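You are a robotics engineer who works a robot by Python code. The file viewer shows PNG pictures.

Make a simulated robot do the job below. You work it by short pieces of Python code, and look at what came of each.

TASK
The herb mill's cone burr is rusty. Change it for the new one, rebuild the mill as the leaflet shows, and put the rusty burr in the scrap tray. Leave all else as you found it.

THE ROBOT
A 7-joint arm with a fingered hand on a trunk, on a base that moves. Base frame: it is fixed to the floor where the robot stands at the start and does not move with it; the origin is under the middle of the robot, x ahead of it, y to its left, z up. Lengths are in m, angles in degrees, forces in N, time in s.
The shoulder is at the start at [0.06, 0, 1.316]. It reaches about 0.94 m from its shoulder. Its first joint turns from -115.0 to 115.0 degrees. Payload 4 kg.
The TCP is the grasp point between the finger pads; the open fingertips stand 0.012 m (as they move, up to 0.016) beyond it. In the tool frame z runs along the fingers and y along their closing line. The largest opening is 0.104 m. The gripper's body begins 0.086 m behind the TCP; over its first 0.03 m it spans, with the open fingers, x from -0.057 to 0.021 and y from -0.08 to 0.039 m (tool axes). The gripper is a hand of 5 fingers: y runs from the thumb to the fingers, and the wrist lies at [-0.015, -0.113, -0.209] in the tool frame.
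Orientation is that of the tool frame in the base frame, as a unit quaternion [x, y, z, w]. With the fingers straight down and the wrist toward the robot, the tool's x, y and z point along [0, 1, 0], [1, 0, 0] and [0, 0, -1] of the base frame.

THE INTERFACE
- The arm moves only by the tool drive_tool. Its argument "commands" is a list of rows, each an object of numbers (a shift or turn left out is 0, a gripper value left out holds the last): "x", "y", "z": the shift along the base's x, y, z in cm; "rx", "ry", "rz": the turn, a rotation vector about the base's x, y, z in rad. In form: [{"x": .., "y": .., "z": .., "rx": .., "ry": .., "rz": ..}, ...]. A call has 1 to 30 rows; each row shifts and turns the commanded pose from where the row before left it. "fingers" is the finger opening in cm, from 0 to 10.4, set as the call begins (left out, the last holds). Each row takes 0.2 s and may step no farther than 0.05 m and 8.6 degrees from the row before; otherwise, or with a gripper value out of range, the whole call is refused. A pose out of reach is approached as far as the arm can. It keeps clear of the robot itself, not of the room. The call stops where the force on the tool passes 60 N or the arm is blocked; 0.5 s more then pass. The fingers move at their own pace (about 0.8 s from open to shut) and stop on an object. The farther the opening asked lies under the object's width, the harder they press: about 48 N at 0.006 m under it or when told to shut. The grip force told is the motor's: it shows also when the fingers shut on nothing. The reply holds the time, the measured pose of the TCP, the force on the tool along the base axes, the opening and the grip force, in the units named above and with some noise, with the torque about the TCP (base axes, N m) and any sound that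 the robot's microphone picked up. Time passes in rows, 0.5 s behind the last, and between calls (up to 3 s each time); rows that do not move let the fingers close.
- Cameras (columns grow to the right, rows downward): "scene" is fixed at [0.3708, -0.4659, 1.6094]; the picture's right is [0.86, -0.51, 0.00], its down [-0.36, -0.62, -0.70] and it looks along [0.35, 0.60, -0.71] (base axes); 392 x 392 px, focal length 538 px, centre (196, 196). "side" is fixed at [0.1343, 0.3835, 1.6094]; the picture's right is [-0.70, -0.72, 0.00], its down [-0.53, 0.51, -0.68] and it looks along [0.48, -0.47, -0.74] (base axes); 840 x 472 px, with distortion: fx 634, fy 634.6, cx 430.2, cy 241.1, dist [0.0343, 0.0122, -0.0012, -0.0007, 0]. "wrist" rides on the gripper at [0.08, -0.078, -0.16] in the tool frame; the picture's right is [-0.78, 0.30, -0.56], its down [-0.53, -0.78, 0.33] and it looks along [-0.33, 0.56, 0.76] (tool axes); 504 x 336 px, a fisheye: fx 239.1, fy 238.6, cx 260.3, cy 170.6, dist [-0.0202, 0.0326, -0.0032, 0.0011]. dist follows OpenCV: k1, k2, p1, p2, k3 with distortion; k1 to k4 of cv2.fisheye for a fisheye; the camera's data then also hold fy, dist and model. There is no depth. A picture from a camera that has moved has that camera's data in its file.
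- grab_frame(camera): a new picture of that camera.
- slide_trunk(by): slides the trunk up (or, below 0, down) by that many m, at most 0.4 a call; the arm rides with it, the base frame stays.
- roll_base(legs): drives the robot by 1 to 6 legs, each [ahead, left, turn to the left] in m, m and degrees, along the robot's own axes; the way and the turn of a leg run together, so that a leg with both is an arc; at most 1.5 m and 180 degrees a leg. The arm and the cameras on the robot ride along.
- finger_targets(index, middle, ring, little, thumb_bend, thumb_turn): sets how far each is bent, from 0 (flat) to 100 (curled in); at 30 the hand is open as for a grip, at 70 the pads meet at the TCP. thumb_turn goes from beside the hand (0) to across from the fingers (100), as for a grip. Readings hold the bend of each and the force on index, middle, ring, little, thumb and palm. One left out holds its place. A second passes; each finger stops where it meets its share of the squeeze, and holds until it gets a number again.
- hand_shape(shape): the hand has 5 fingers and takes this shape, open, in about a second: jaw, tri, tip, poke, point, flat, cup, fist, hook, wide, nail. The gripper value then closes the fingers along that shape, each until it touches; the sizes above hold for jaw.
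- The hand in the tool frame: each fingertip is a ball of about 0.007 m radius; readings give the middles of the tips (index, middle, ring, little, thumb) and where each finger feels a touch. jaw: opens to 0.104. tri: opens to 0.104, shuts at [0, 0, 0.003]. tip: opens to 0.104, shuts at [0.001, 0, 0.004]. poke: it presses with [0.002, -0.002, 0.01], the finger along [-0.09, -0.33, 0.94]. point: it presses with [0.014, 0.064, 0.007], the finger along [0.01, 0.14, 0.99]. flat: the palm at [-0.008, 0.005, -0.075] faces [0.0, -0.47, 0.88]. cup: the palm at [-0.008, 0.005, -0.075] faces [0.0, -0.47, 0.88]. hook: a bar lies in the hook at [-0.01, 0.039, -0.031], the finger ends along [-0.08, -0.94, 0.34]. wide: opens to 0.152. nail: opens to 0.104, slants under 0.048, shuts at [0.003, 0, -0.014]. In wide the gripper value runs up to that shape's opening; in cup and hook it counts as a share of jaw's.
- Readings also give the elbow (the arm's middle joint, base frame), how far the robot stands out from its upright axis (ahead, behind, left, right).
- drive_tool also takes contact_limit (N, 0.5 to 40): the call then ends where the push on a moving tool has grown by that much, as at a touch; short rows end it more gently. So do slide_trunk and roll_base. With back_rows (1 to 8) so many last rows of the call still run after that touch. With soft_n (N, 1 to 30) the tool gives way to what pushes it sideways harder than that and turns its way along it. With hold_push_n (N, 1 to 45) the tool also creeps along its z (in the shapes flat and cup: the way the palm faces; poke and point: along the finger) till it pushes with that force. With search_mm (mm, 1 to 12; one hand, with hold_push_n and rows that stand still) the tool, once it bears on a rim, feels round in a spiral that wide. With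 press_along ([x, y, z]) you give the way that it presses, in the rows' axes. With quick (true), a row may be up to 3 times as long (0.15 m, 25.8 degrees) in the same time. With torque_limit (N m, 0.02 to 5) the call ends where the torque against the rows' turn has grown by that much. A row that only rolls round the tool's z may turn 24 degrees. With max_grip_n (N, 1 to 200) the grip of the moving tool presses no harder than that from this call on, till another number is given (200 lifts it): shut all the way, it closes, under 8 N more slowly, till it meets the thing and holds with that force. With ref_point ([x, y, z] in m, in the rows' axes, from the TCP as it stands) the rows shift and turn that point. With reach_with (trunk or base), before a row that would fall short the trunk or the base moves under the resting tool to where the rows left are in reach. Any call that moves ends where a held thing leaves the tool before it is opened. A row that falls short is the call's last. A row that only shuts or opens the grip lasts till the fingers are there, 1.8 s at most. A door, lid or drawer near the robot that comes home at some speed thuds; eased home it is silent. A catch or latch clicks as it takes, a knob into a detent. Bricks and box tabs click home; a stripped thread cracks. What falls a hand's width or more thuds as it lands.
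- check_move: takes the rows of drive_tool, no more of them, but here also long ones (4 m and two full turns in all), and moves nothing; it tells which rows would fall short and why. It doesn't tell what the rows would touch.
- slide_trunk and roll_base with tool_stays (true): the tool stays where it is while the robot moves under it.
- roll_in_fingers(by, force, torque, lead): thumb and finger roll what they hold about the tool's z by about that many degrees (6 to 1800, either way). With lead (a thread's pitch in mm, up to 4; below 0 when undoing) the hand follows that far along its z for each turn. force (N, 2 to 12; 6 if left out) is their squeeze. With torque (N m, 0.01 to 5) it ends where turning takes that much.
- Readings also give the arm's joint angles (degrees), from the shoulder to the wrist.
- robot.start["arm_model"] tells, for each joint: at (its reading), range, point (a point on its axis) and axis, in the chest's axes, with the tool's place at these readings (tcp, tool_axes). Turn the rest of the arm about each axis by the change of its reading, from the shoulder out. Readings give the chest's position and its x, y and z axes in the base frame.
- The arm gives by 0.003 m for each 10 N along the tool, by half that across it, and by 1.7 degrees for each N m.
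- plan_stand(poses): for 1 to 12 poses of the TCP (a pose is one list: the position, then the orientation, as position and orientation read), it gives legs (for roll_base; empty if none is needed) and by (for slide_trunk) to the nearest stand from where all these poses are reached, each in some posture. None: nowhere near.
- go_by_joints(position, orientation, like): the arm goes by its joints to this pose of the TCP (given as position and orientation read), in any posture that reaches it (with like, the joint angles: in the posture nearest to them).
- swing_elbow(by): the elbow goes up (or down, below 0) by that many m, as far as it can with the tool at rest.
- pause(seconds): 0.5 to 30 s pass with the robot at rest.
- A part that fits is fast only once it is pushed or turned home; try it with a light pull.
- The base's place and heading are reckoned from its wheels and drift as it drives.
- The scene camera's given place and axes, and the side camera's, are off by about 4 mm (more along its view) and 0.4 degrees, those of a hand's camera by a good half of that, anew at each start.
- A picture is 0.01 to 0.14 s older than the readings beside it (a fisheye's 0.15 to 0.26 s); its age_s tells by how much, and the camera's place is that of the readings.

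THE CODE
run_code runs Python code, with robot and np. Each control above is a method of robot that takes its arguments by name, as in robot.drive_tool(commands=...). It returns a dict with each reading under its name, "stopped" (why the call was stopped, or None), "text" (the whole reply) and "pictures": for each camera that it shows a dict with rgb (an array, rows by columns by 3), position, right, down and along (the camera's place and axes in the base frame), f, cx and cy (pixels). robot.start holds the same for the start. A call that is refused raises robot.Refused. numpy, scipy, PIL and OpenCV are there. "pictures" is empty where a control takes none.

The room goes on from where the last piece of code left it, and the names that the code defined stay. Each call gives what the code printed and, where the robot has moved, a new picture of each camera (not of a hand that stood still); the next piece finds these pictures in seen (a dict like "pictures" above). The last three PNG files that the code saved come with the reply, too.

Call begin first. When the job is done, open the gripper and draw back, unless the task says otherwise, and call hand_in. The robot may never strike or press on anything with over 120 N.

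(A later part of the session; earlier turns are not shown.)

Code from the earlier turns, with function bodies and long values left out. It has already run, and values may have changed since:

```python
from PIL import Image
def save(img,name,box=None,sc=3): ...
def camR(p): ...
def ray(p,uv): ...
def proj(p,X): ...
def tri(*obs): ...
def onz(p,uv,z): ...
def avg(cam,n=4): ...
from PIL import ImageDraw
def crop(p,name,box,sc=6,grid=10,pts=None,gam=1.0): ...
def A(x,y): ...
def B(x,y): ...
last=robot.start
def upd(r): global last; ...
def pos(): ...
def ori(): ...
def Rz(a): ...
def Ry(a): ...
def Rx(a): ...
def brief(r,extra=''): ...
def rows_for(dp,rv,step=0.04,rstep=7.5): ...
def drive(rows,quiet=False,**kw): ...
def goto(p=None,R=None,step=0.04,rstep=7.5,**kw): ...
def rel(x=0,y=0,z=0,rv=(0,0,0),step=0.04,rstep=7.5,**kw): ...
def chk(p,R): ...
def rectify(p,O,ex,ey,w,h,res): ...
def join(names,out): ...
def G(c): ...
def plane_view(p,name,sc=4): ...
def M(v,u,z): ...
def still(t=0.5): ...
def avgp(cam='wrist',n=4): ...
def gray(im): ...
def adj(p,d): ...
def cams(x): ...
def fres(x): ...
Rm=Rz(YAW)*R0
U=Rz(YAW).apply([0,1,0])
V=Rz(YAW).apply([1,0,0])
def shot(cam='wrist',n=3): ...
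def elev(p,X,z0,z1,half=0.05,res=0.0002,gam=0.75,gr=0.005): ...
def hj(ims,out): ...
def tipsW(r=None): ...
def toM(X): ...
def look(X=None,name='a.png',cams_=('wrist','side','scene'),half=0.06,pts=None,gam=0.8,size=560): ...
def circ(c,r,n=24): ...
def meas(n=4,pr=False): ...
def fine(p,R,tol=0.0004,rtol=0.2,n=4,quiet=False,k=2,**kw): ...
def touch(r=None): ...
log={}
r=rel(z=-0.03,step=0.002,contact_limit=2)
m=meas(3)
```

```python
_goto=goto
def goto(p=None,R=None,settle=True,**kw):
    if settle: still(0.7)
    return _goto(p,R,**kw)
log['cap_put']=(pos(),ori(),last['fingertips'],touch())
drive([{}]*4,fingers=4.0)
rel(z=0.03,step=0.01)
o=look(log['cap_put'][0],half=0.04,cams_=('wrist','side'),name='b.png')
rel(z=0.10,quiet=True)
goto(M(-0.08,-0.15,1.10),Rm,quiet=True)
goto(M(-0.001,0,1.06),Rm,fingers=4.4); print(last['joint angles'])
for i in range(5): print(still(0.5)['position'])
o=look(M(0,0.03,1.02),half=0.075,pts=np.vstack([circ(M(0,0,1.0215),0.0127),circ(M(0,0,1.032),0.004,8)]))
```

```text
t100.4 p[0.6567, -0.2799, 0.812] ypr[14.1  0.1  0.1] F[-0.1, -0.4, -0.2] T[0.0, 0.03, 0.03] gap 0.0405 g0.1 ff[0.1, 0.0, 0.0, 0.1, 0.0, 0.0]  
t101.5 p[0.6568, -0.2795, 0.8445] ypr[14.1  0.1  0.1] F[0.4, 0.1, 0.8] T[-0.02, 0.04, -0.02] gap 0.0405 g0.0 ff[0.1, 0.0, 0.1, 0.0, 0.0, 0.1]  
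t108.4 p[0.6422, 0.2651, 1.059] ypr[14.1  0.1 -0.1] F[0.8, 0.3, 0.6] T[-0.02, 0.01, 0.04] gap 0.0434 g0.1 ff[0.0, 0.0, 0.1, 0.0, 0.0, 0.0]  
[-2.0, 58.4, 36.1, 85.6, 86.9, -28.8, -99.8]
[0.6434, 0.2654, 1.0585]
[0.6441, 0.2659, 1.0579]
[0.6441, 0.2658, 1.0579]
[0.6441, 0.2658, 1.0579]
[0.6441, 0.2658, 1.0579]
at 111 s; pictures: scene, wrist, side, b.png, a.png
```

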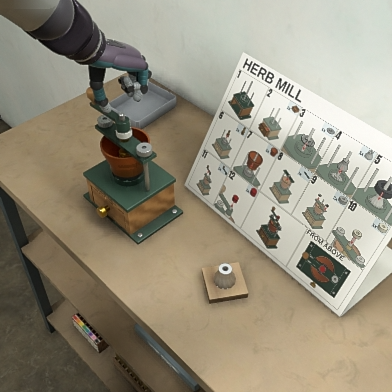

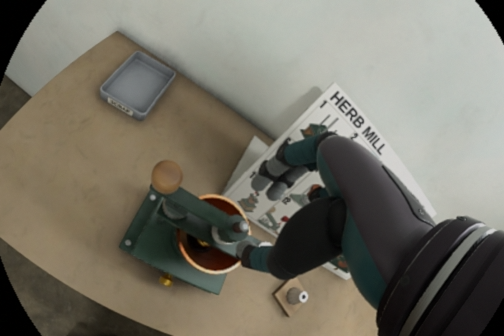

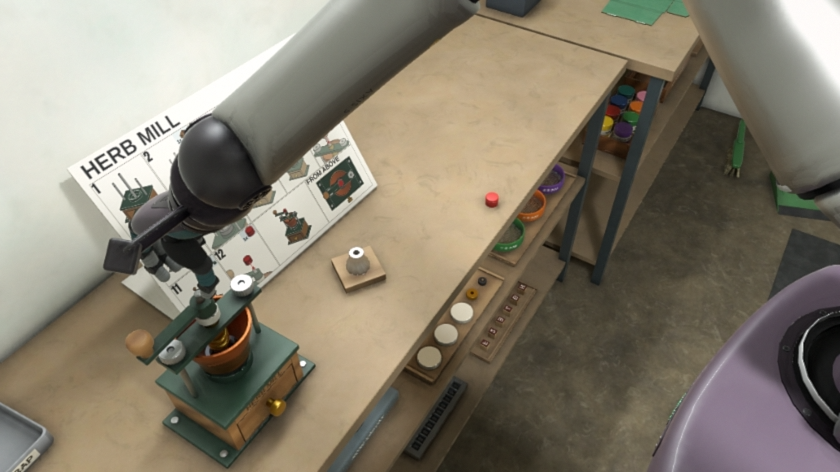

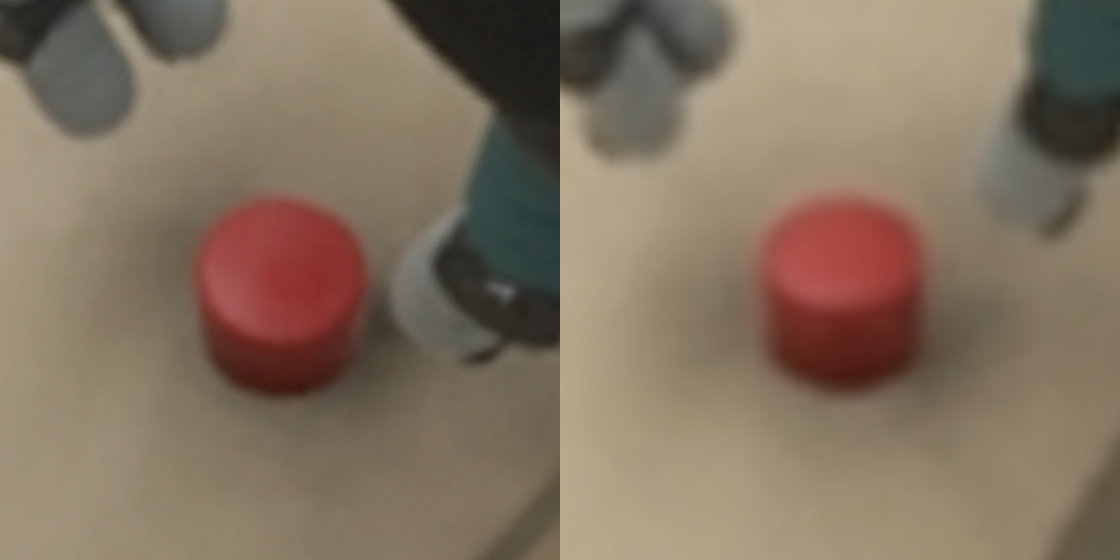

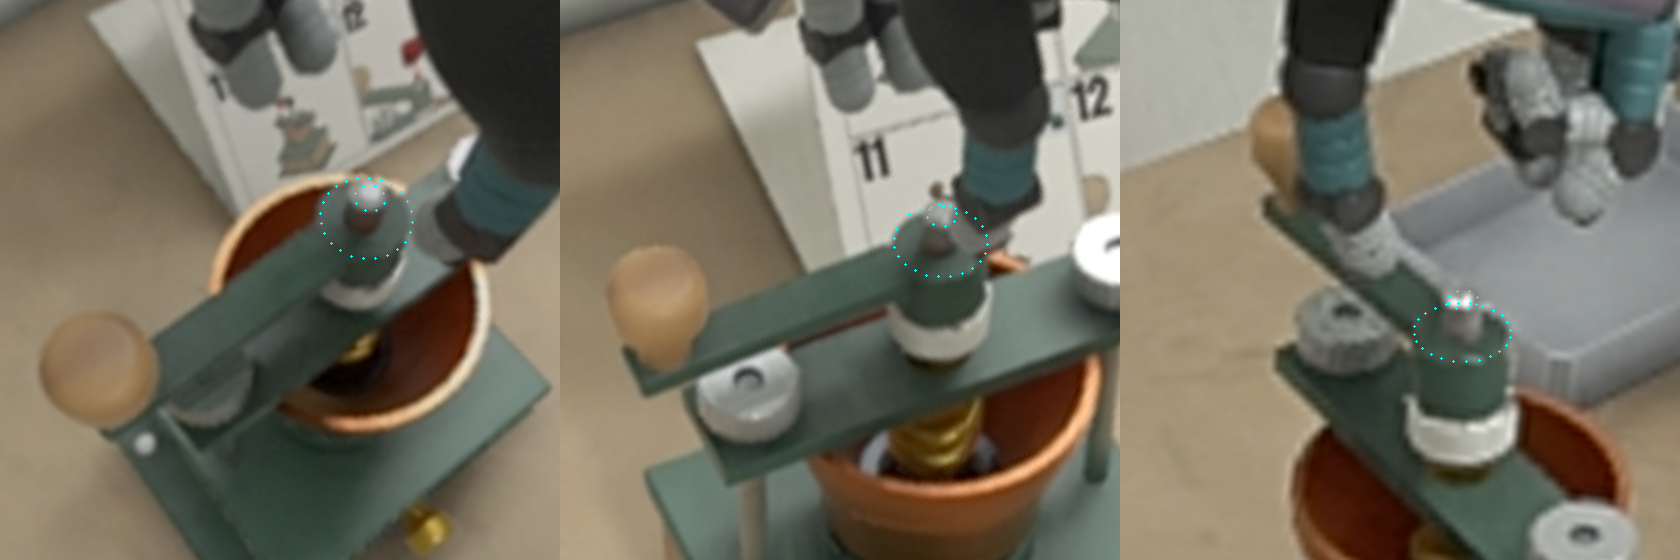

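```python
def goto(p=None,R=None,settle=True,**kw):
    if settle: still(1.5)
    return _goto(p,R,**kw)
def fine(p,R,tol=0.0005,rtol=0.25,n=4,quiet=False,**kw):
    p=np.array(p,float)
    for i in range(n):
        r=still(2.0)
        e=p-pos(); a=np.degrees((R*ori().inv()).magnitude())
        if (np.linalg.norm(e)<tol and a<rtol) or i==n-1: break
        r=_goto(p-(0.3*e if np.linalg.norm(e)<0.002 else 0),R if a>rtol else None,quiet=True,step=0.01,**kw)
        if r['stopped']: break
    if not quiet: print('fine M',toM(pos())[0],f'err {np.round((pos()-p)*1000,1)} ang {a:.2f} it{i} F{last["force"]}')
def wrench(n=6):
    rs=[still(0.5) for _ in range(n)]
    return np.mean([r['force'] for r in rs],0),np.mean([r['torque'] for r in rs],0)
print(still(2)['text'])
fine(M(-0.0005,0,1.045),Rm)
goto(M(-0.0005,0,1.015),Rm,step=0.01,contact_limit=3)
fine(M(-0.0005,0,1.015),Rm)
print(wrench(10))
r=drive([{}]*6,fingers=0,max_grip_n=14); still(1); brief(last); print(touch(),last['fingertips'])
log['crank_pick']=(pos(),ori(),last['fingertips'],touch())
r=rel(z=0.006,step=0.002,contact_limit=5); print(touch())
o=look(M(0,0.03,1.02),half=0.075)
```

```text
clock: 113.0
position: [0.6441, 0.2658, 1.0579]
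orientation: [0.615, 0.789, 0.001, -0.001]
force: [0.0, 0.3, -0.3]
mean force: [0.06, -0.09, 0.12]
torque: [0.02, 0.0, -0.01]
finger_gap: 0.0434
grasp_force: 0.0
shape: tri
bend: [53.0, 53.0, 95.0, 96.0, 52.0, 100.0]
finger forces: [0.1, 0.0, 0.0, 0.0, 0.0, 0.0]
fingertips: [[0.0094, 0.029, 0.0042], [-0.0088, 0.0293, 0.0038], [-0.0252, -0.0076, -0.055], [-0.0357, -0.0084, -0.0621], [0.0002, -0.0301, 0.0033]]
joint angles: [-2.0, 58.5, 36.0, 85.6, 86.5, -28.5, -99.3]
elbow: [0.3582, 0.0111, 1.5005]
trunk travel left (down, up): [-0.897, 0.093]
robot x, y, heading: [-0.0007, -0.0011, 0.2]
stands out: [0.71, 0.276, 0.298, 0.276]
chest position: [0.0176, 0.001, 1.3176]
chest axes: [[0.9999, 0.0, -0.0126], [0.0, 1.0, -0.0012], [0.0126, 0.0012, 0.9999]]
fine M [-0.0008  0.0009  1.0453] err [-0.5  0.8  0.3] ang 0.21 it3 F[-0.1, 0.1, 1.0]
t127.3 p[0.6403, 0.262, 1.0146] ypr[14.1 -0.   0.2] F[-0.8, -0.4, 0.7] T[-0.02, 0.0, 0.01] gap 0.0434 g0.1 ff[0.0, 0.1, 0.0, 0.1, 0.0, 0.1]  
fine M [-0.0004  0.0009  1.0159] err [-0.2  0.9  0.9] ang 0.21 it3 F[1.1, 0.0, -0.6]
(array([ 0.01,  0.12, -0.06]), array([ 0.005, -0.008, -0.007]))
t144.3 p[0.6409, 0.263, 1.0156] ypr[14.1 -0.   0.2] F[1.0, 1.5, -0.2] T[-0.03, -0.01, 0.01] gap 0.0158 g14.4 ff[7.4, 8.4, 0.1, 0.0, 12.5, 0.0]  
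t145.3 p[0.6409, 0.263, 1.0156] ypr[14.1 -0.   0.2] F[1.3, 2.3, 0.1] T[0.0, -0.02, -0.01] gap 0.0158 g14.4 ff[7.5, 8.3, 0.0, 0.0, 12.5, 0.1]  
touch: [[0.0057, 0.0101, 0.0038], [-0.0073, 0.0097, 0.0037], -, -, [0.0002, -0.0132, 0.0026]] [[0.0087, 0.0124, 0.004], [-0.0091, 0.0153, 0.0044], [-0.0251, -0.004, -0.066], [-0.0375, -0.0055, -0.0705], [0.0004, -0.0191, 0.0024]]
t146.3 p[0.6421, 0.2628, 1.0209] ypr[14.1 -0.   0.2] F[1.3, 2.2, -2.4] T[0.02, 0.0, 0.03] gap 0.0157 g13.9 ff[7.5, 8.3, 0.0, 0.0, 12.8, 0.0]  
touch: [[0.0059, 0.0099, 0.0043], [-0.0066, 0.0102, 0.0039], -, -, [-0.0004, -0.0142, 0.0031]]
at 146 s; pictures: scene, wrist, side, a.png
```

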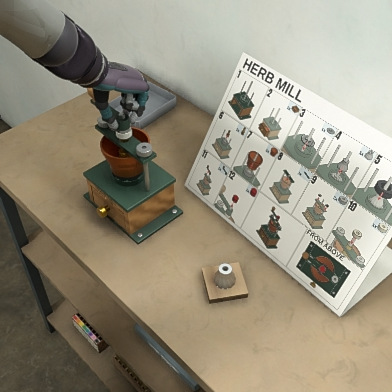

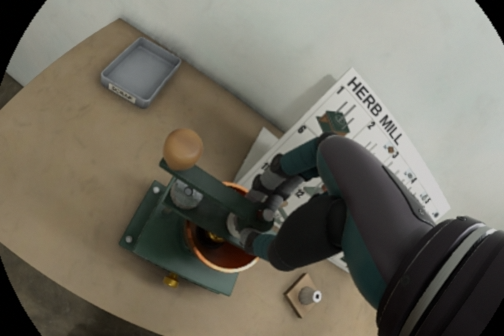

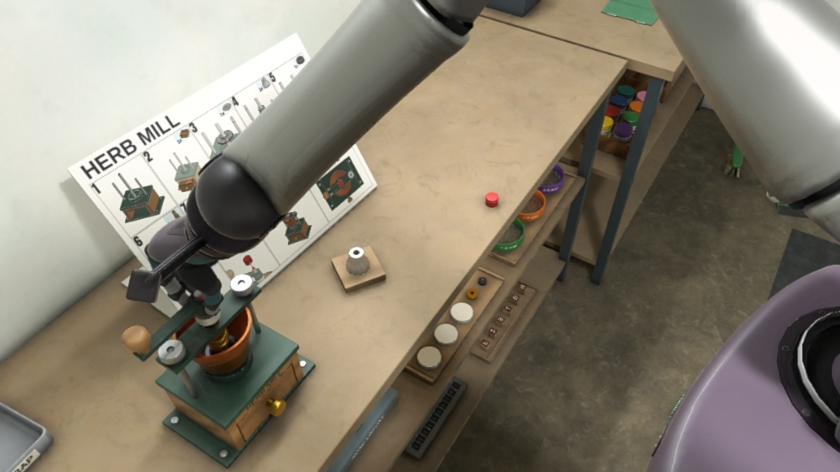

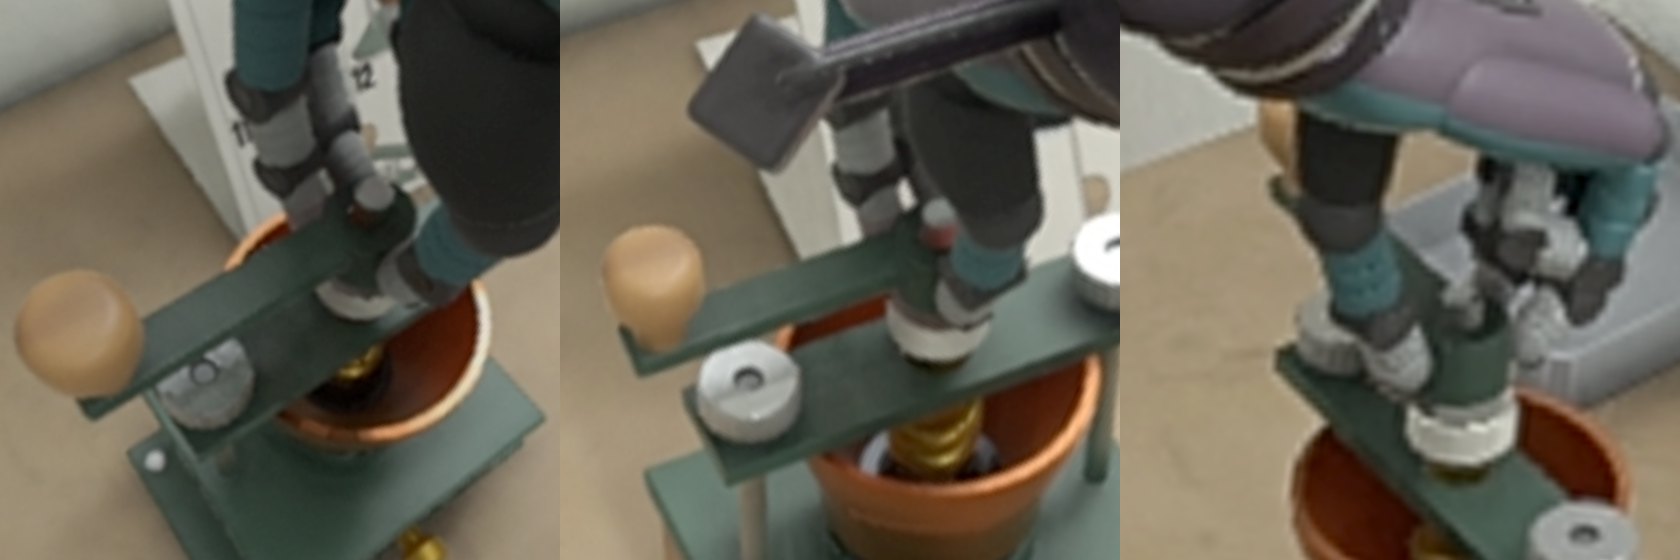

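```python
def mf(t=1.0):
    r=still(t); return np.array(r.get('mean force',r['force']))
def lift(h,seg=0.006,lim=5,gain=0.0003,step=0.002):
    z1=pos()[2]+h; F=mf()
    while pos()[2]<z1-0.001:
        d=np.clip(F[:2]*gain,-0.001,0.001)*(np.linalg.norm(F[:2])>0.6)
        r=rel(x=d[0],y=d[1],z=min(seg,z1-pos()[2]),step=step,contact_limit=lim,quiet=True)
        F=mf(); print(toM(pos())[0],F,last['finger forces'],last['finger_gap'],[l for l in r['text'].split('\n') if 'heard' in l])
        if r['stopped']: return False
    return True
lift(0.032); print(touch())
rel(z=0.02,step=0.01); print(wrench(12))
o=look(M(0,0.03,1.05),half=0.075)
```

```text
[0.0009 0.0013 1.0274] [-0.32  2.43 -2.53] [7.4, 7.7, 0.0, 0.0, 14.0, 0.1] 0.0153 []
[0.0014 0.0006 1.0332] [ 0.46  2.83 -2.16] [7.1, 7.9, 0.0, 0.0, 12.9, 0.0] 0.0153 []
[0.002  0.0008 1.0396] [ 0.51  1.42 -1.4 ] [8.2, 9.5, 0.1, 0.1, 13.9, 0.0] 0.0152 []
[0.0016 0.0017 1.0446] [ 1.86  2.06 -2.04] [8.6, 9.0, 0.0, 0.0, 12.9, 0.1] 0.0151 []
[0.0004 0.0037 1.0505] [-0.06  0.17 -0.78] [7.6, 9.3, 0.1, 0.0, 14.1, 0.0] 0.0151 []
[0.0018 0.0032 1.053 ] [-0.06  0.   -0.67] [6.3, 9.2, 0.1, 0.0, 13.8, 0.1] 0.0153 []
touch: [[0.0074, 0.0082, 0.004], [-0.0081, 0.0104, 0.0048], -, -, [-0.0012, -0.0147, 0.0035]]
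t161.1 p[0.6407, 0.2647, 1.0727] ypr[14.1  0.   0. ] F[0.4, -0.3, -1.7] T[-0.01, -0.03, -0.01] gap 0.0148 g14.0 ff[6.8, 8.6, 0.0, 0.0, 13.4, 0.0]  
(array([ 0.0333, -0.15  , -1.    ]), array([-0.05  , -0.005 , -0.0008]))
at 167 s; pictures: scene, wrist, side, a.png
```

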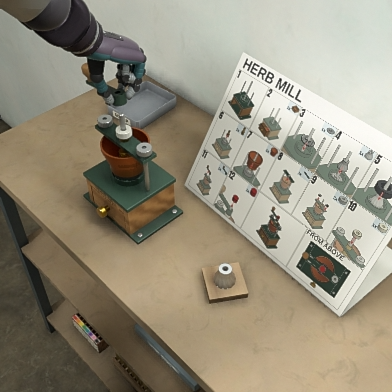

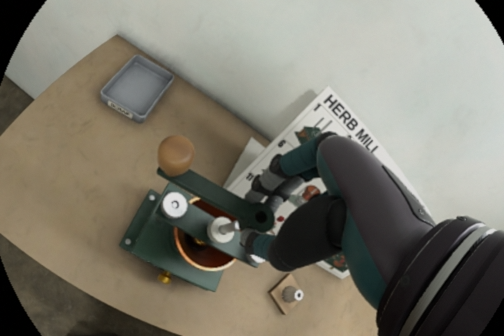

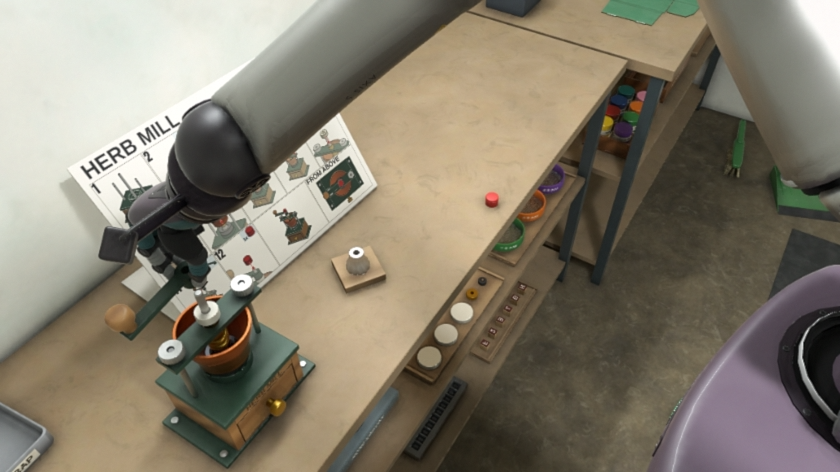

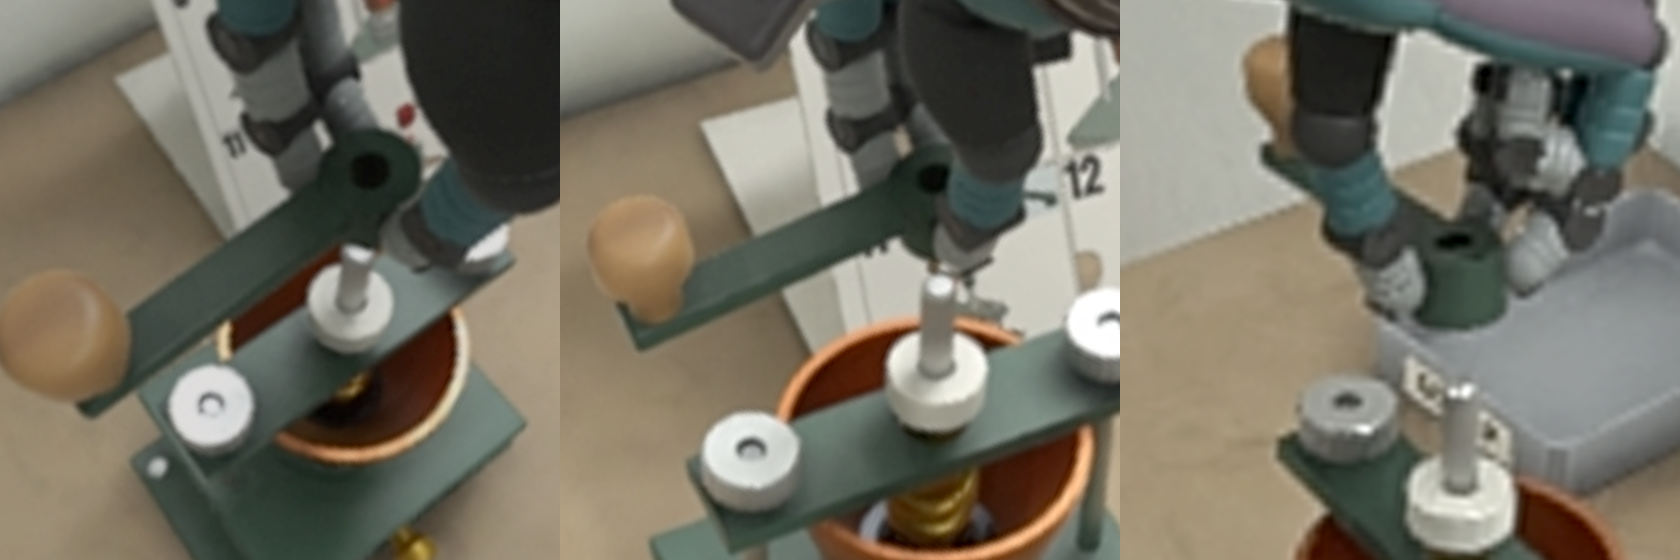

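```python
def top(p,X,half=0.03,res=0.0002,gam=0.75,gr=0.005,half_u=None):
    # top view on the level plane through X; up = +v, right = -u
    hu=half_u or half; X=np.array(X,float)
    t=rectify(p,X+half*V+hu*U,-U,-V,2*hu+1e-6,2*half+1e-6,res); t=(255*(t/255.)**gam).astype(np.uint8)
    im=Image.fromarray(t); dr=ImageDraw.Draw(im)
    for a in np.arange(-np.floor(half/gr)*gr,half,gr):
        for b in np.arange(-np.floor(hu/gr)*gr,hu,gr):
            u,v=(b+hu)/res,(a+half)/res; dr.ellipse([u-.8,v-.8,u+.8,v+.8],fill=(0,255,255) if min(abs(a),abs(b))<1e-6 else (255,255,0))
    return im
LK={}
def look(X=None,name='a.png',cams_=('wrist','side','scene'),half=0.06,pts=None,gam=0.8,size=560,shots=None):
    X=pos() if X is None else np.array(X,float); ims=[]; out={}; LK[name]=[]
    for c in cams_:
        p=shots[c] if shots else shot(c,2); out[c]=p
        d=X-p['position']; d/=np.linalg.norm(d); e=np.cross(d,[0,0,1.]); e/=np.linalg.norm(e); f=np.cross(d,e)
        rs=2*half/size; LK[name].append((p,X-half*e-half*f,e*rs,f*rs,size))
        t=rectify(p,X-half*e-half*f,e,f,2*half+1e-7,2*half+1e-7,rs); t=(255*(t/255.)**gam).astype(np.uint8); im=Image.fromarray(t)
        if pts is not None:
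            dr=ImageDraw.Draw(im)
            for P_ in pts:
                q=P_-p['position']; q=p['position']+q*((X-p['position'])@d)/(q@d)-X
                u,v=(q@e+half)/rs,(q@f+half)/rs; dr.ellipse([u-1,v-1,u+1,v+1],fill=(0,255,255))
        ims.append(im)
    hj(ims,name); return out
def ob(uv,name='a.png'):
    size=LK[name][0][4]; p,O,e,f,_=LK[name][int(uv[0]//size)]
    return p,proj(p,O+(uv[0]%size)*e+uv[1]*f)[0]
def T3(*uvs,name='a.png'):
    X,e=tri(*[ob(uv,name) for uv in uvs]); print('M',toM(X)[0],'W',X,'tool',ori().inv().apply(X-pos()),e); return X
o=look(M(0,0.03,1.05),half=0.075,shots=o)
h=T3((370,171),(934,179),(1455,241)); e_=T3((93,412),(640,343),(1264,153))
print(np.degrees(np.arcsin((e_-h)[2]/np.linalg.norm(e_-h))))
T3((358,254),(938,287),(1462,389))
o=look(M(0,0.03,1.05),half=0.075)
```

```text
M [-0.0006  0.0032  1.0781] W [0.6399 0.2646 1.0781] tool [ 0.0001 -0.0009 -0.0051] [0.0001, 0.0002, 0.0001]
M [-0.0064  0.0892  1.0601] W [0.6135 0.3467 1.0601] tool [ 0.0862 -0.0065  0.0129] [0.0006, 0.0007, 0.0004]
-11.80855371353726
M [0.0006 0.0003 1.0323] W [0.6417 0.2621 1.0323] tool [-0.0027  0.0003  0.0407] [0.0003, 0.0005, 0.0004]
at 167 s; pictures: a.png
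```

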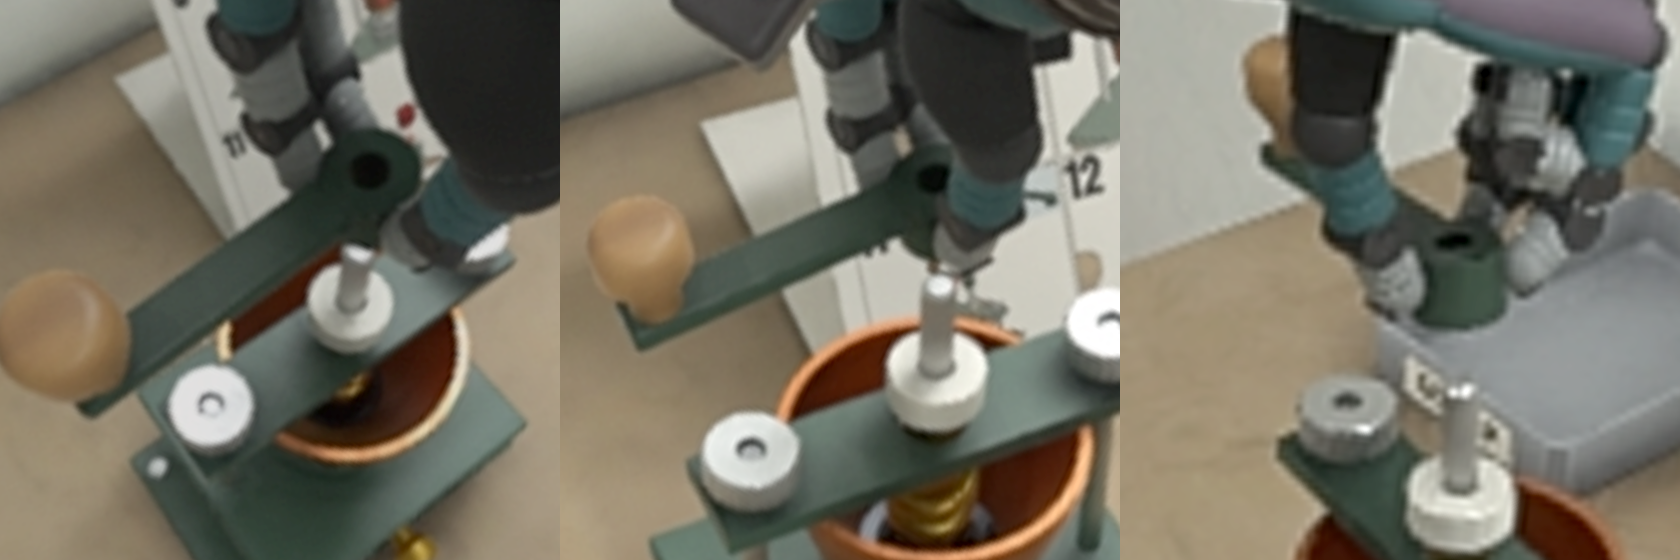

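```python
rel(z=0.02,step=0.01,quiet=True)
goto(M(-0.10,0.17,1.09),Rm,step=0.02,quiet=True)
goto(M(-0.10,0.17,0.85),Rm,step=0.02); print(touch(),last['joint angles'])
still(1)
o=look(pos()+0.04*U,half=0.075,cams_=('wrist','scene'),name='b.png')
r=rel(z=-0.04,step=0.002,contact_limit=2); print(touch()); print(wrench(8),pos())
o=look(pos()+0.04*U,half=0.075,cams_=('wrist','scene'))
```

```text
t176.5 p[0.5015, 0.4028, 0.8526] ypr[14.1 -0.2  0.1] F[-0.4, 0.3, -0.7] T[-0.03, 0.01, 0.01] gap 0.0148 g13.8 ff[6.6, 8.9, 0.0, 0.0, 13.1, 0.1]  
touch: [[0.0071, 0.0089, 0.0046], [-0.0081, 0.0103, 0.0041], -, -, [-0.001, -0.0135, 0.0032]] [-27.7, 83.7, 29.3, 78.3, 56.2, -40.5, -55.1]
t181.8 p[0.5035, 0.4043, 0.8176] ypr[14.1 -0.2  0.3] F[-0.7, 0.3, -0.2] T[-0.03, -0.01, -0.01] gap 0.0144 g13.8 ff[6.9, 9.4, 0.0, 0.0, 13.6, 0.1] STOP:stopped in row 19: the force on the tool changed by as much as was asked; the commanded pose now lies on the row's line, as far along as the tool got 
touch: [[0.0061, 0.0094, 0.0042], [-0.0078, 0.0101, 0.0042], -, -, [-0.0004, -0.0142, 0.0029]]
(array([ 0.175 ,  0.2125, -0.5125]), array([-0.0075, -0.0012,  0.02  ])) [0.5033 0.4046 0.8177]
at 186 s; pictures: scene, wrist, side, b.png, a.png
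```

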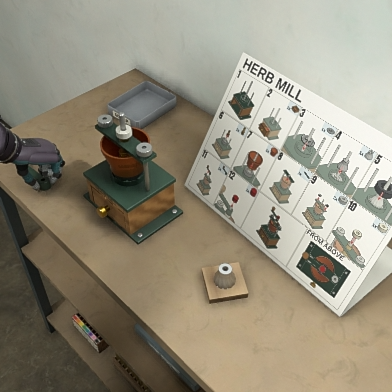

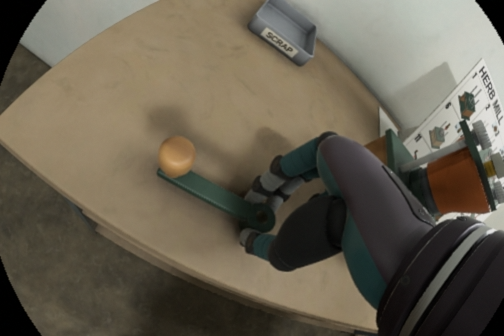

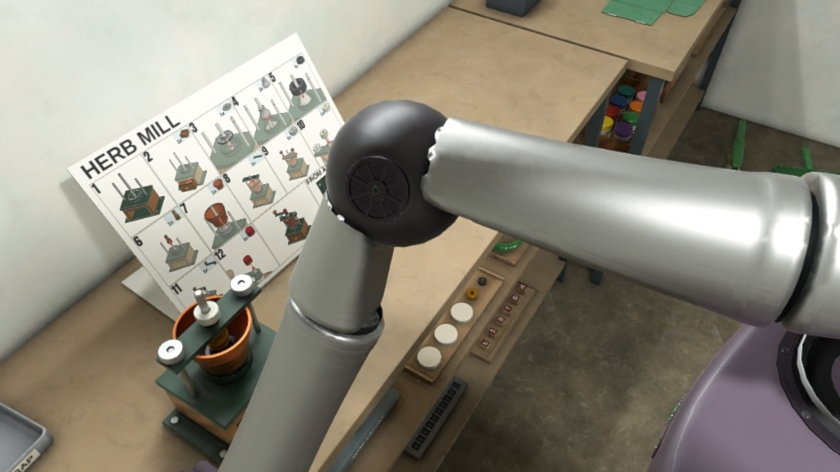

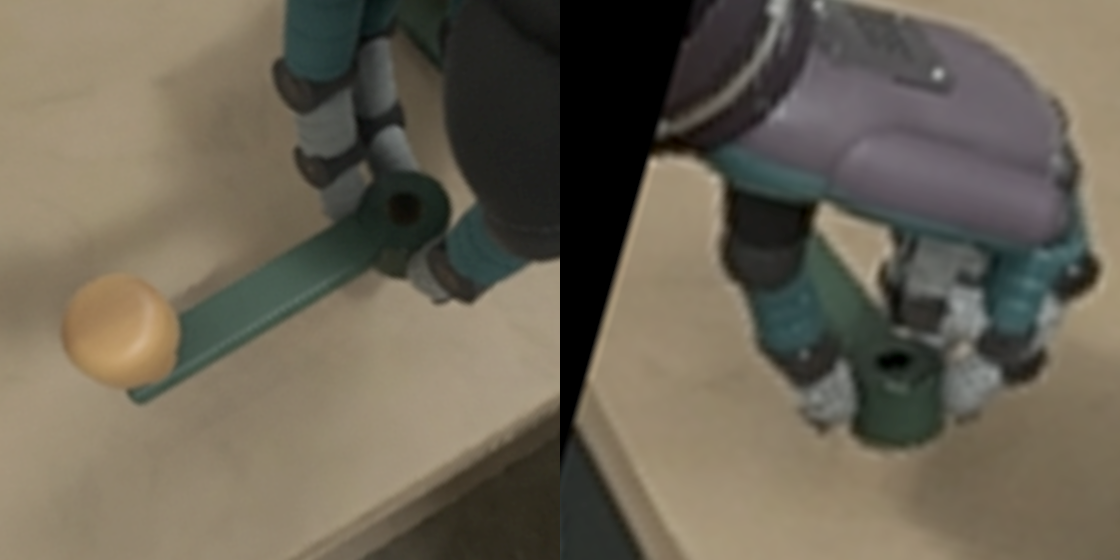

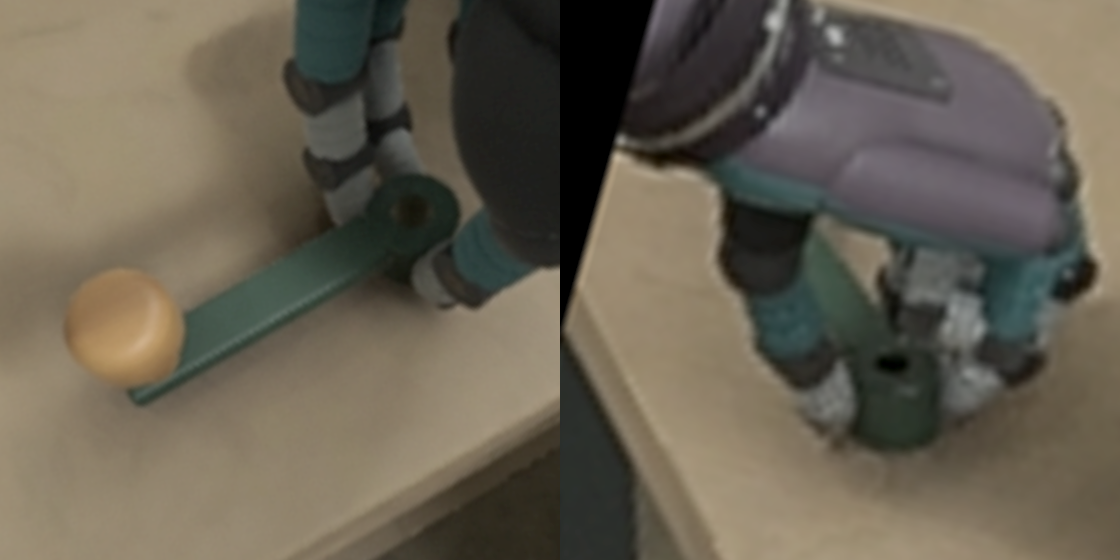

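```python
r=rel(z=-0.001,step=0.001,contact_limit=2); print(mf())
log['crank_put']=(pos(),ori(),last['fingertips'],touch())
drive([{}]*5,fingers=4.0)
rel(z=0.05,step=0.01); still(1)
o=look(log['crank_put'][0]+0.04*U,half=0.075,cams_=('wrist','scene'),name='b.png')
goto(M(-0.10,0.17,1.09),Rm,quiet=True)
goto(M(-0.0005,0,1.06),Rm,fingers=4.6)
fine(M(-0.0005,0,1.03),Rm,n=2)
o=look(M(0,0,1.0),half=0.04,pts=np.vstack([circ(M(0,0,1.0015),0.0142),circ(M(0,0,0.9885),0.0142)]))
```

```text
t186.5 p[0.504, 0.4045, 0.8173] ypr[14.1 -0.2  0.3] F[-0.7, 0.0, 1.3] T[-0.02, 0.06, 0.01] gap 0.0144 g14.0 ff[7.0, 9.3, 0.0, 0.0, 13.9, 0.1]  
[-0.41  0.23  1.52]
t189.4 p[0.5035, 0.4035, 0.8167] ypr[14.1 -0.2  0.3] F[1.2, 0.2, 0.2] T[0.0, -0.01, 0.0] gap 0.0394 g0.1 ff[0.0, 0.0, 0.0, 0.1, 0.0, 0.0]  
t190.9 p[0.5058, 0.4042, 0.8666] ypr[14.1 -0.3  0.2] F[0.0, 0.0, -0.4] T[0.01, -0.01, 0.03] gap 0.0394 g0.1 ff[0.1, 0.0, 0.0, 0.1, 0.0, 0.1]  
t198.1 p[0.6406, 0.2665, 1.0605] ypr[14.1  0.4 -0.2] F[0.3, 0.8, 0.6] T[-0.01, -0.01, 0.01] gap 0.0442 g0.0 ff[0.0, 0.0, 0.0, 0.0, 0.0, 0.0]  
fine M [-0.0004 -0.0021  1.0287] err [ 0.6 -2.  -1.3] ang 0.23 it1 F[0.3, 0.6, 0.6]
at 203 s; pictures: scene, wrist, side, b.png, a.png
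```

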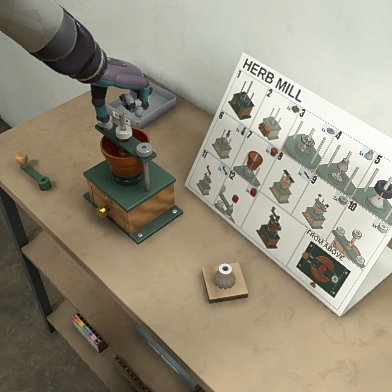

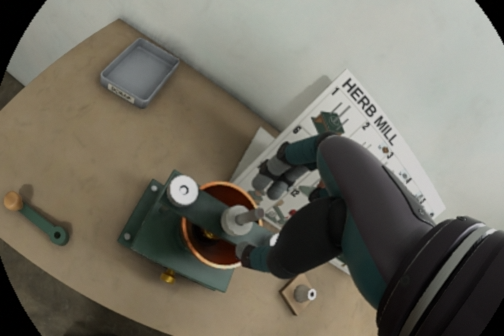

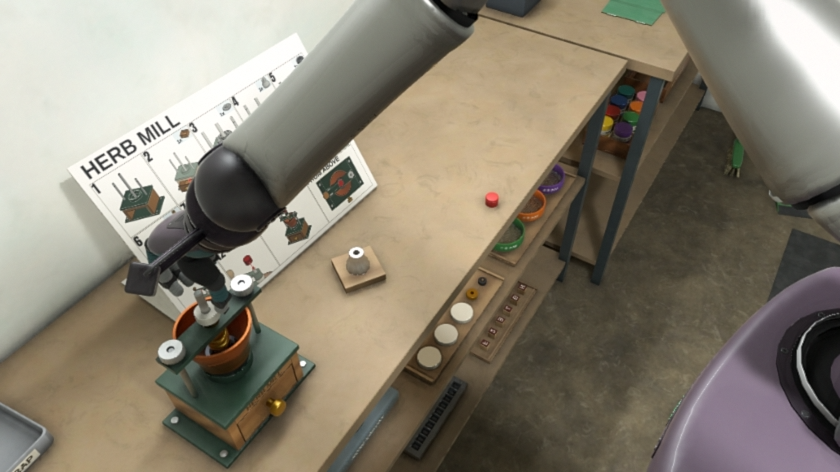

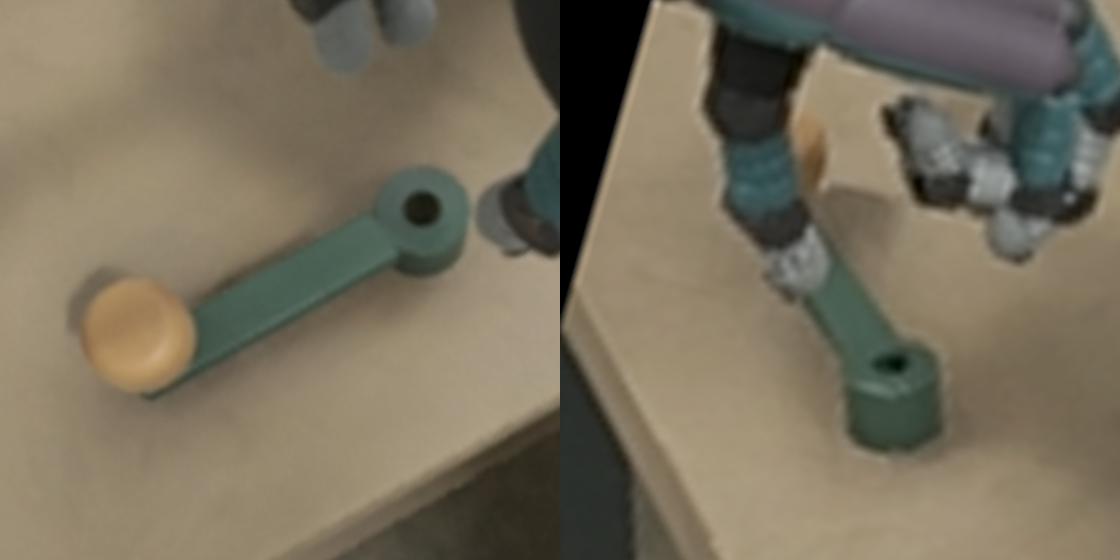

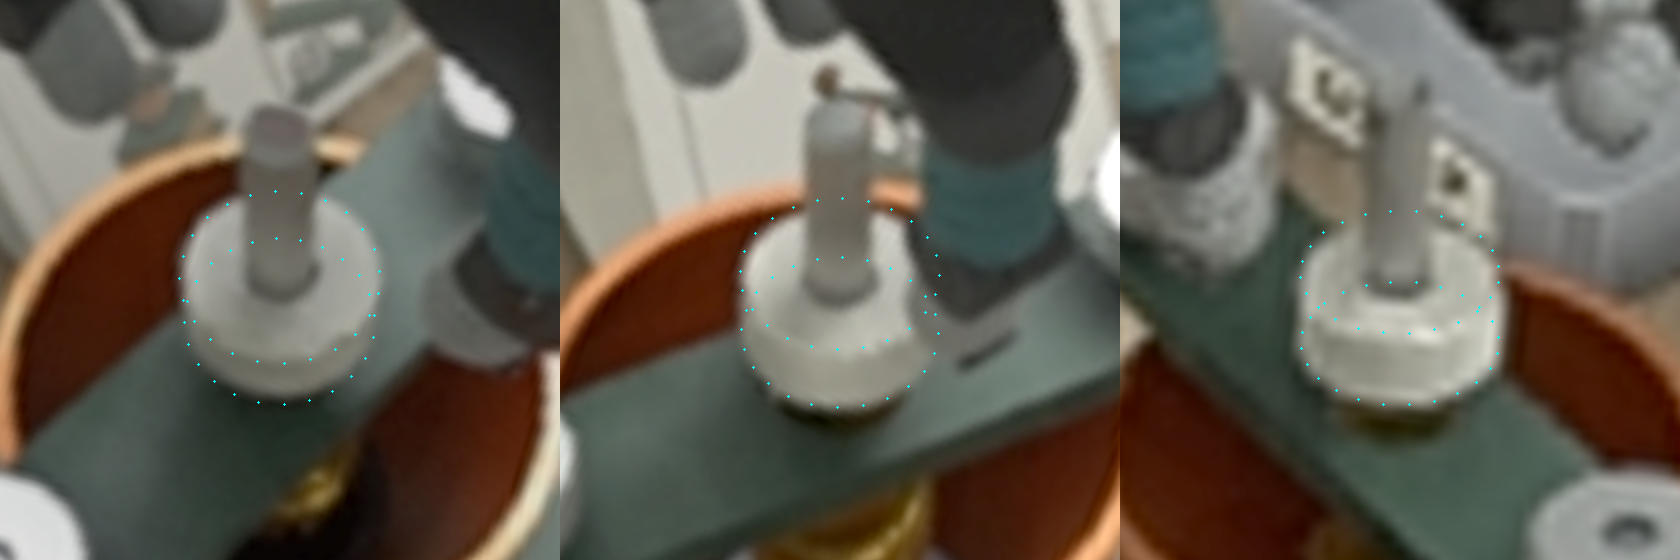

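```python
def grip(n,rows=6):
    r=drive([{}]*rows,fingers=0,max_grip_n=n,quiet=True); F=mf(); brief(last); print(touch(),np.array(last['fingertips'])[[0,1,4]].tolist(),'meanF',F,'M',toM(pos())[0])
fine(M(-0.0005,0,1.02),Rm,n=2)
goto(M(-0.0005,0,1.0003),Rm,step=0.01,contact_limit=3)
fine(M(-0.0005,0,1.0003),Rm)
grip(8)
log['spacer_pick']=(pos(),ori(),last['fingertips'],touch())
ok=lift(0.05,seg=0.008); print(touch())
o=look(M(0,0,1.03),half=0.05)
```

```text
fine M [-0.0024  0.0025  1.0202] err [-2.5  1.9  0.2] ang 0.23 it1 F[1.0, -0.1, 0.3]
t210.9 p[0.6419, 0.2598, 0.9999] ypr[14.1  0.1  0.1] F[0.7, 0.1, -0.4] T[0.0, -0.02, -0.03] gap 0.0442 g0.1 ff[0.1, 0.0, 0.0, 0.0, 0.0, 0.0]  
fine M [-0.0009 -0.0008  1.0001] err [-0.2 -0.9 -0.2] ang 0.17 it3 F[-0.1, 0.1, 0.4]
t224.2 p[0.6406, 0.2607, 1.0001] ypr[14.1  0.1  0.1] F[0.2, -1.2, 1.0] T[0.01, 0.0, -0.01] gap 0.0196 g8.0 ff[3.3, 3.5, 0.0, 0.0, 6.9, 0.0]  
touch: [[0.0071, 0.0124, 0.0038], [-0.0065, 0.011, 0.0037], -, -, [0.0028, -0.0129, 0.0031]] [[0.0094, 0.0171, 0.0043], [-0.0081, 0.0161, 0.0049], [0.0001, -0.0181, 0.0032]] meanF [-0.16  0.17  0.05] M [-0.0009 -0.0008  1.0001]
[-0.0003  0.0007  1.0085] [ 0.29 -0.55 -0.3 ] [3.8, 3.9, 0.0, 0.0, 7.1, 0.0] 0.0201 []
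[-0.0018 -0.0014  1.0167] [ 0.42 -2.31 -0.15] [3.4, 4.5, 0.0, 0.0, 7.5, 0.0] 0.0201 []
[-0.0003 -0.      1.0249] [-0.41 -0.99 -0.49] [3.6, 3.7, 0.1, 0.1, 7.6, 0.0] 0.02 []
[ 0.0008 -0.0001  1.0326] [-0.15  0.18  0.09] [4.6, 4.0, 0.1, 0.0, 7.2, 0.0] 0.0206 []
[0.0007 0.0004 1.0403] [ 0.41 -1.49 -0.55] [3.3, 4.6, 0.0, 0.0, 7.2, 0.0] 0.0204 []
[-0.0003 -0.0015  1.0495] [-0.02 -0.07 -0.07] [3.8, 4.2, 0.0, 0.0, 6.8, 0.0] 0.0205 []
touch: [[0.0066, 0.0131, 0.003], [-0.0062, 0.0112, 0.0036], -, -, [0.0019, -0.0142, 0.0032]]
at 240 s; pictures: scene, wrist, side, a.png
```

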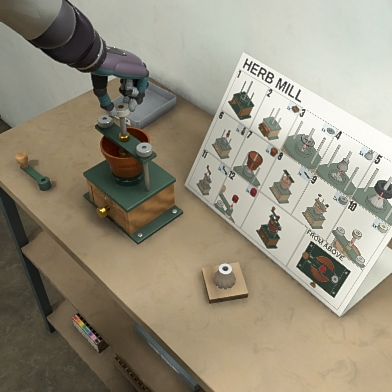

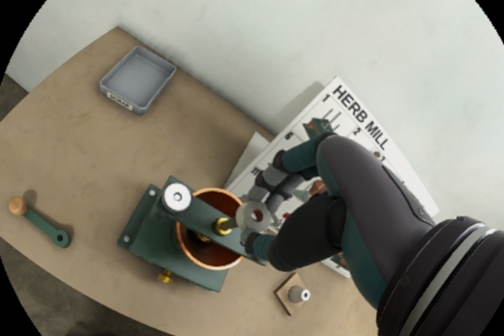

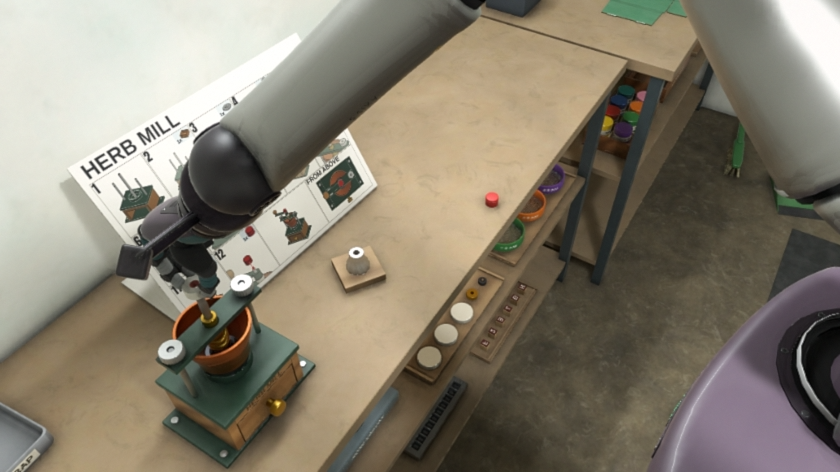

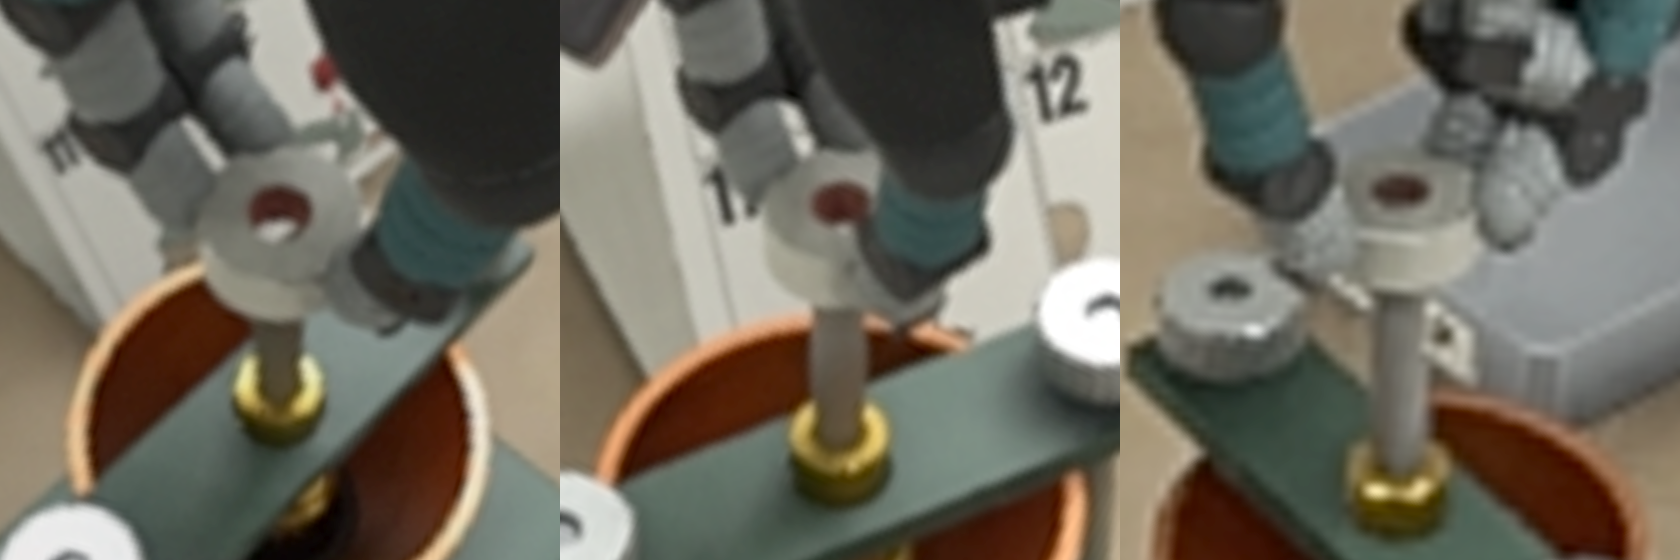

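```python
def put(name,v,u,zc,R=None,open_=4.4,zt=1.10,up=0.04,lim=2,cams_=('wrist','side','scene'),half=0.04):
    R=R or Rm
    p=toM(pos())[0]
    goto(M(p[0],p[1],max(zt,p[2])),R,step=0.02,quiet=True,settle=False)
    goto(M(v,u,zt),R,step=0.03,quiet=True)
    goto(M(v,u,zc+0.015),R,step=0.025,quiet=True); still(1.5); print(touch(),last['joint angles'])
    r=rel(z=-0.02,step=0.0015,contact_limit=lim); print('meanF',mf(),toM(pos())[0],touch())
    if not r['stopped']: print('NO TOUCH'); return False
    log[name+'_put']=(pos(),ori(),last['fingertips'],touch())
    if abs(pos()[2]-zc)>0.003: print('height differs'); return False
    drive([{}]*5,fingers=open_,quiet=True)
    rel(z=up,step=0.01,quiet=True); still(1)
    log[name+'_shots']=look(log[name+'_put'][0],half=half,cams_=cams_,name='b.png')
    return True
if put('spacer',-0.115,-0.465,0.8128):
    rel(z=0.1,quiet=True)
    goto(M(-0.06,-0.15,1.08),Rm,quiet=True)
    goto(M(-0.0005,-0.0572,1.05),Rm,fingers=4.6)
    fine(M(-0.0005,-0.0572,1.02),Rm,n=2)
    o=look(M(0,-0.0572,0.99),half=0.04,pts=np.vstack([circ(M(0,-0.0572,0.992),0.014),circ(M(0,-0.0572,0.981),0.014)]))
```

```text
touch: [[0.0086, 0.012, 0.0036], [-0.0063, 0.0111, 0.0036], -, -, [0.003, -0.0127, 0.0029]] [67.2, 86.9, 77.9, 87.4, 87.8, -40.6, -170.8]
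t255.1 p[0.6429, -0.1697, 1.0382] ypr[13.5 -0.2 -0.1] F[-0.3, -0.7, -0.3] T[0.01, -0.01, -0.02] gap 0.018 g8.0 ff[3.8, 4.0, 0.0, 0.0, 7.1, 0.0]  
meanF [ 0.13 -0.13  0.08] [-0.1028 -0.4189  1.0383] touch: [[0.008, 0.0123, 0.0032], [-0.0065, 0.0106, 0.0046], -, -, [0.0021, -0.0129, 0.0032]]
NO TOUCH
at 256 s; pictures: scene, wrist, side
```

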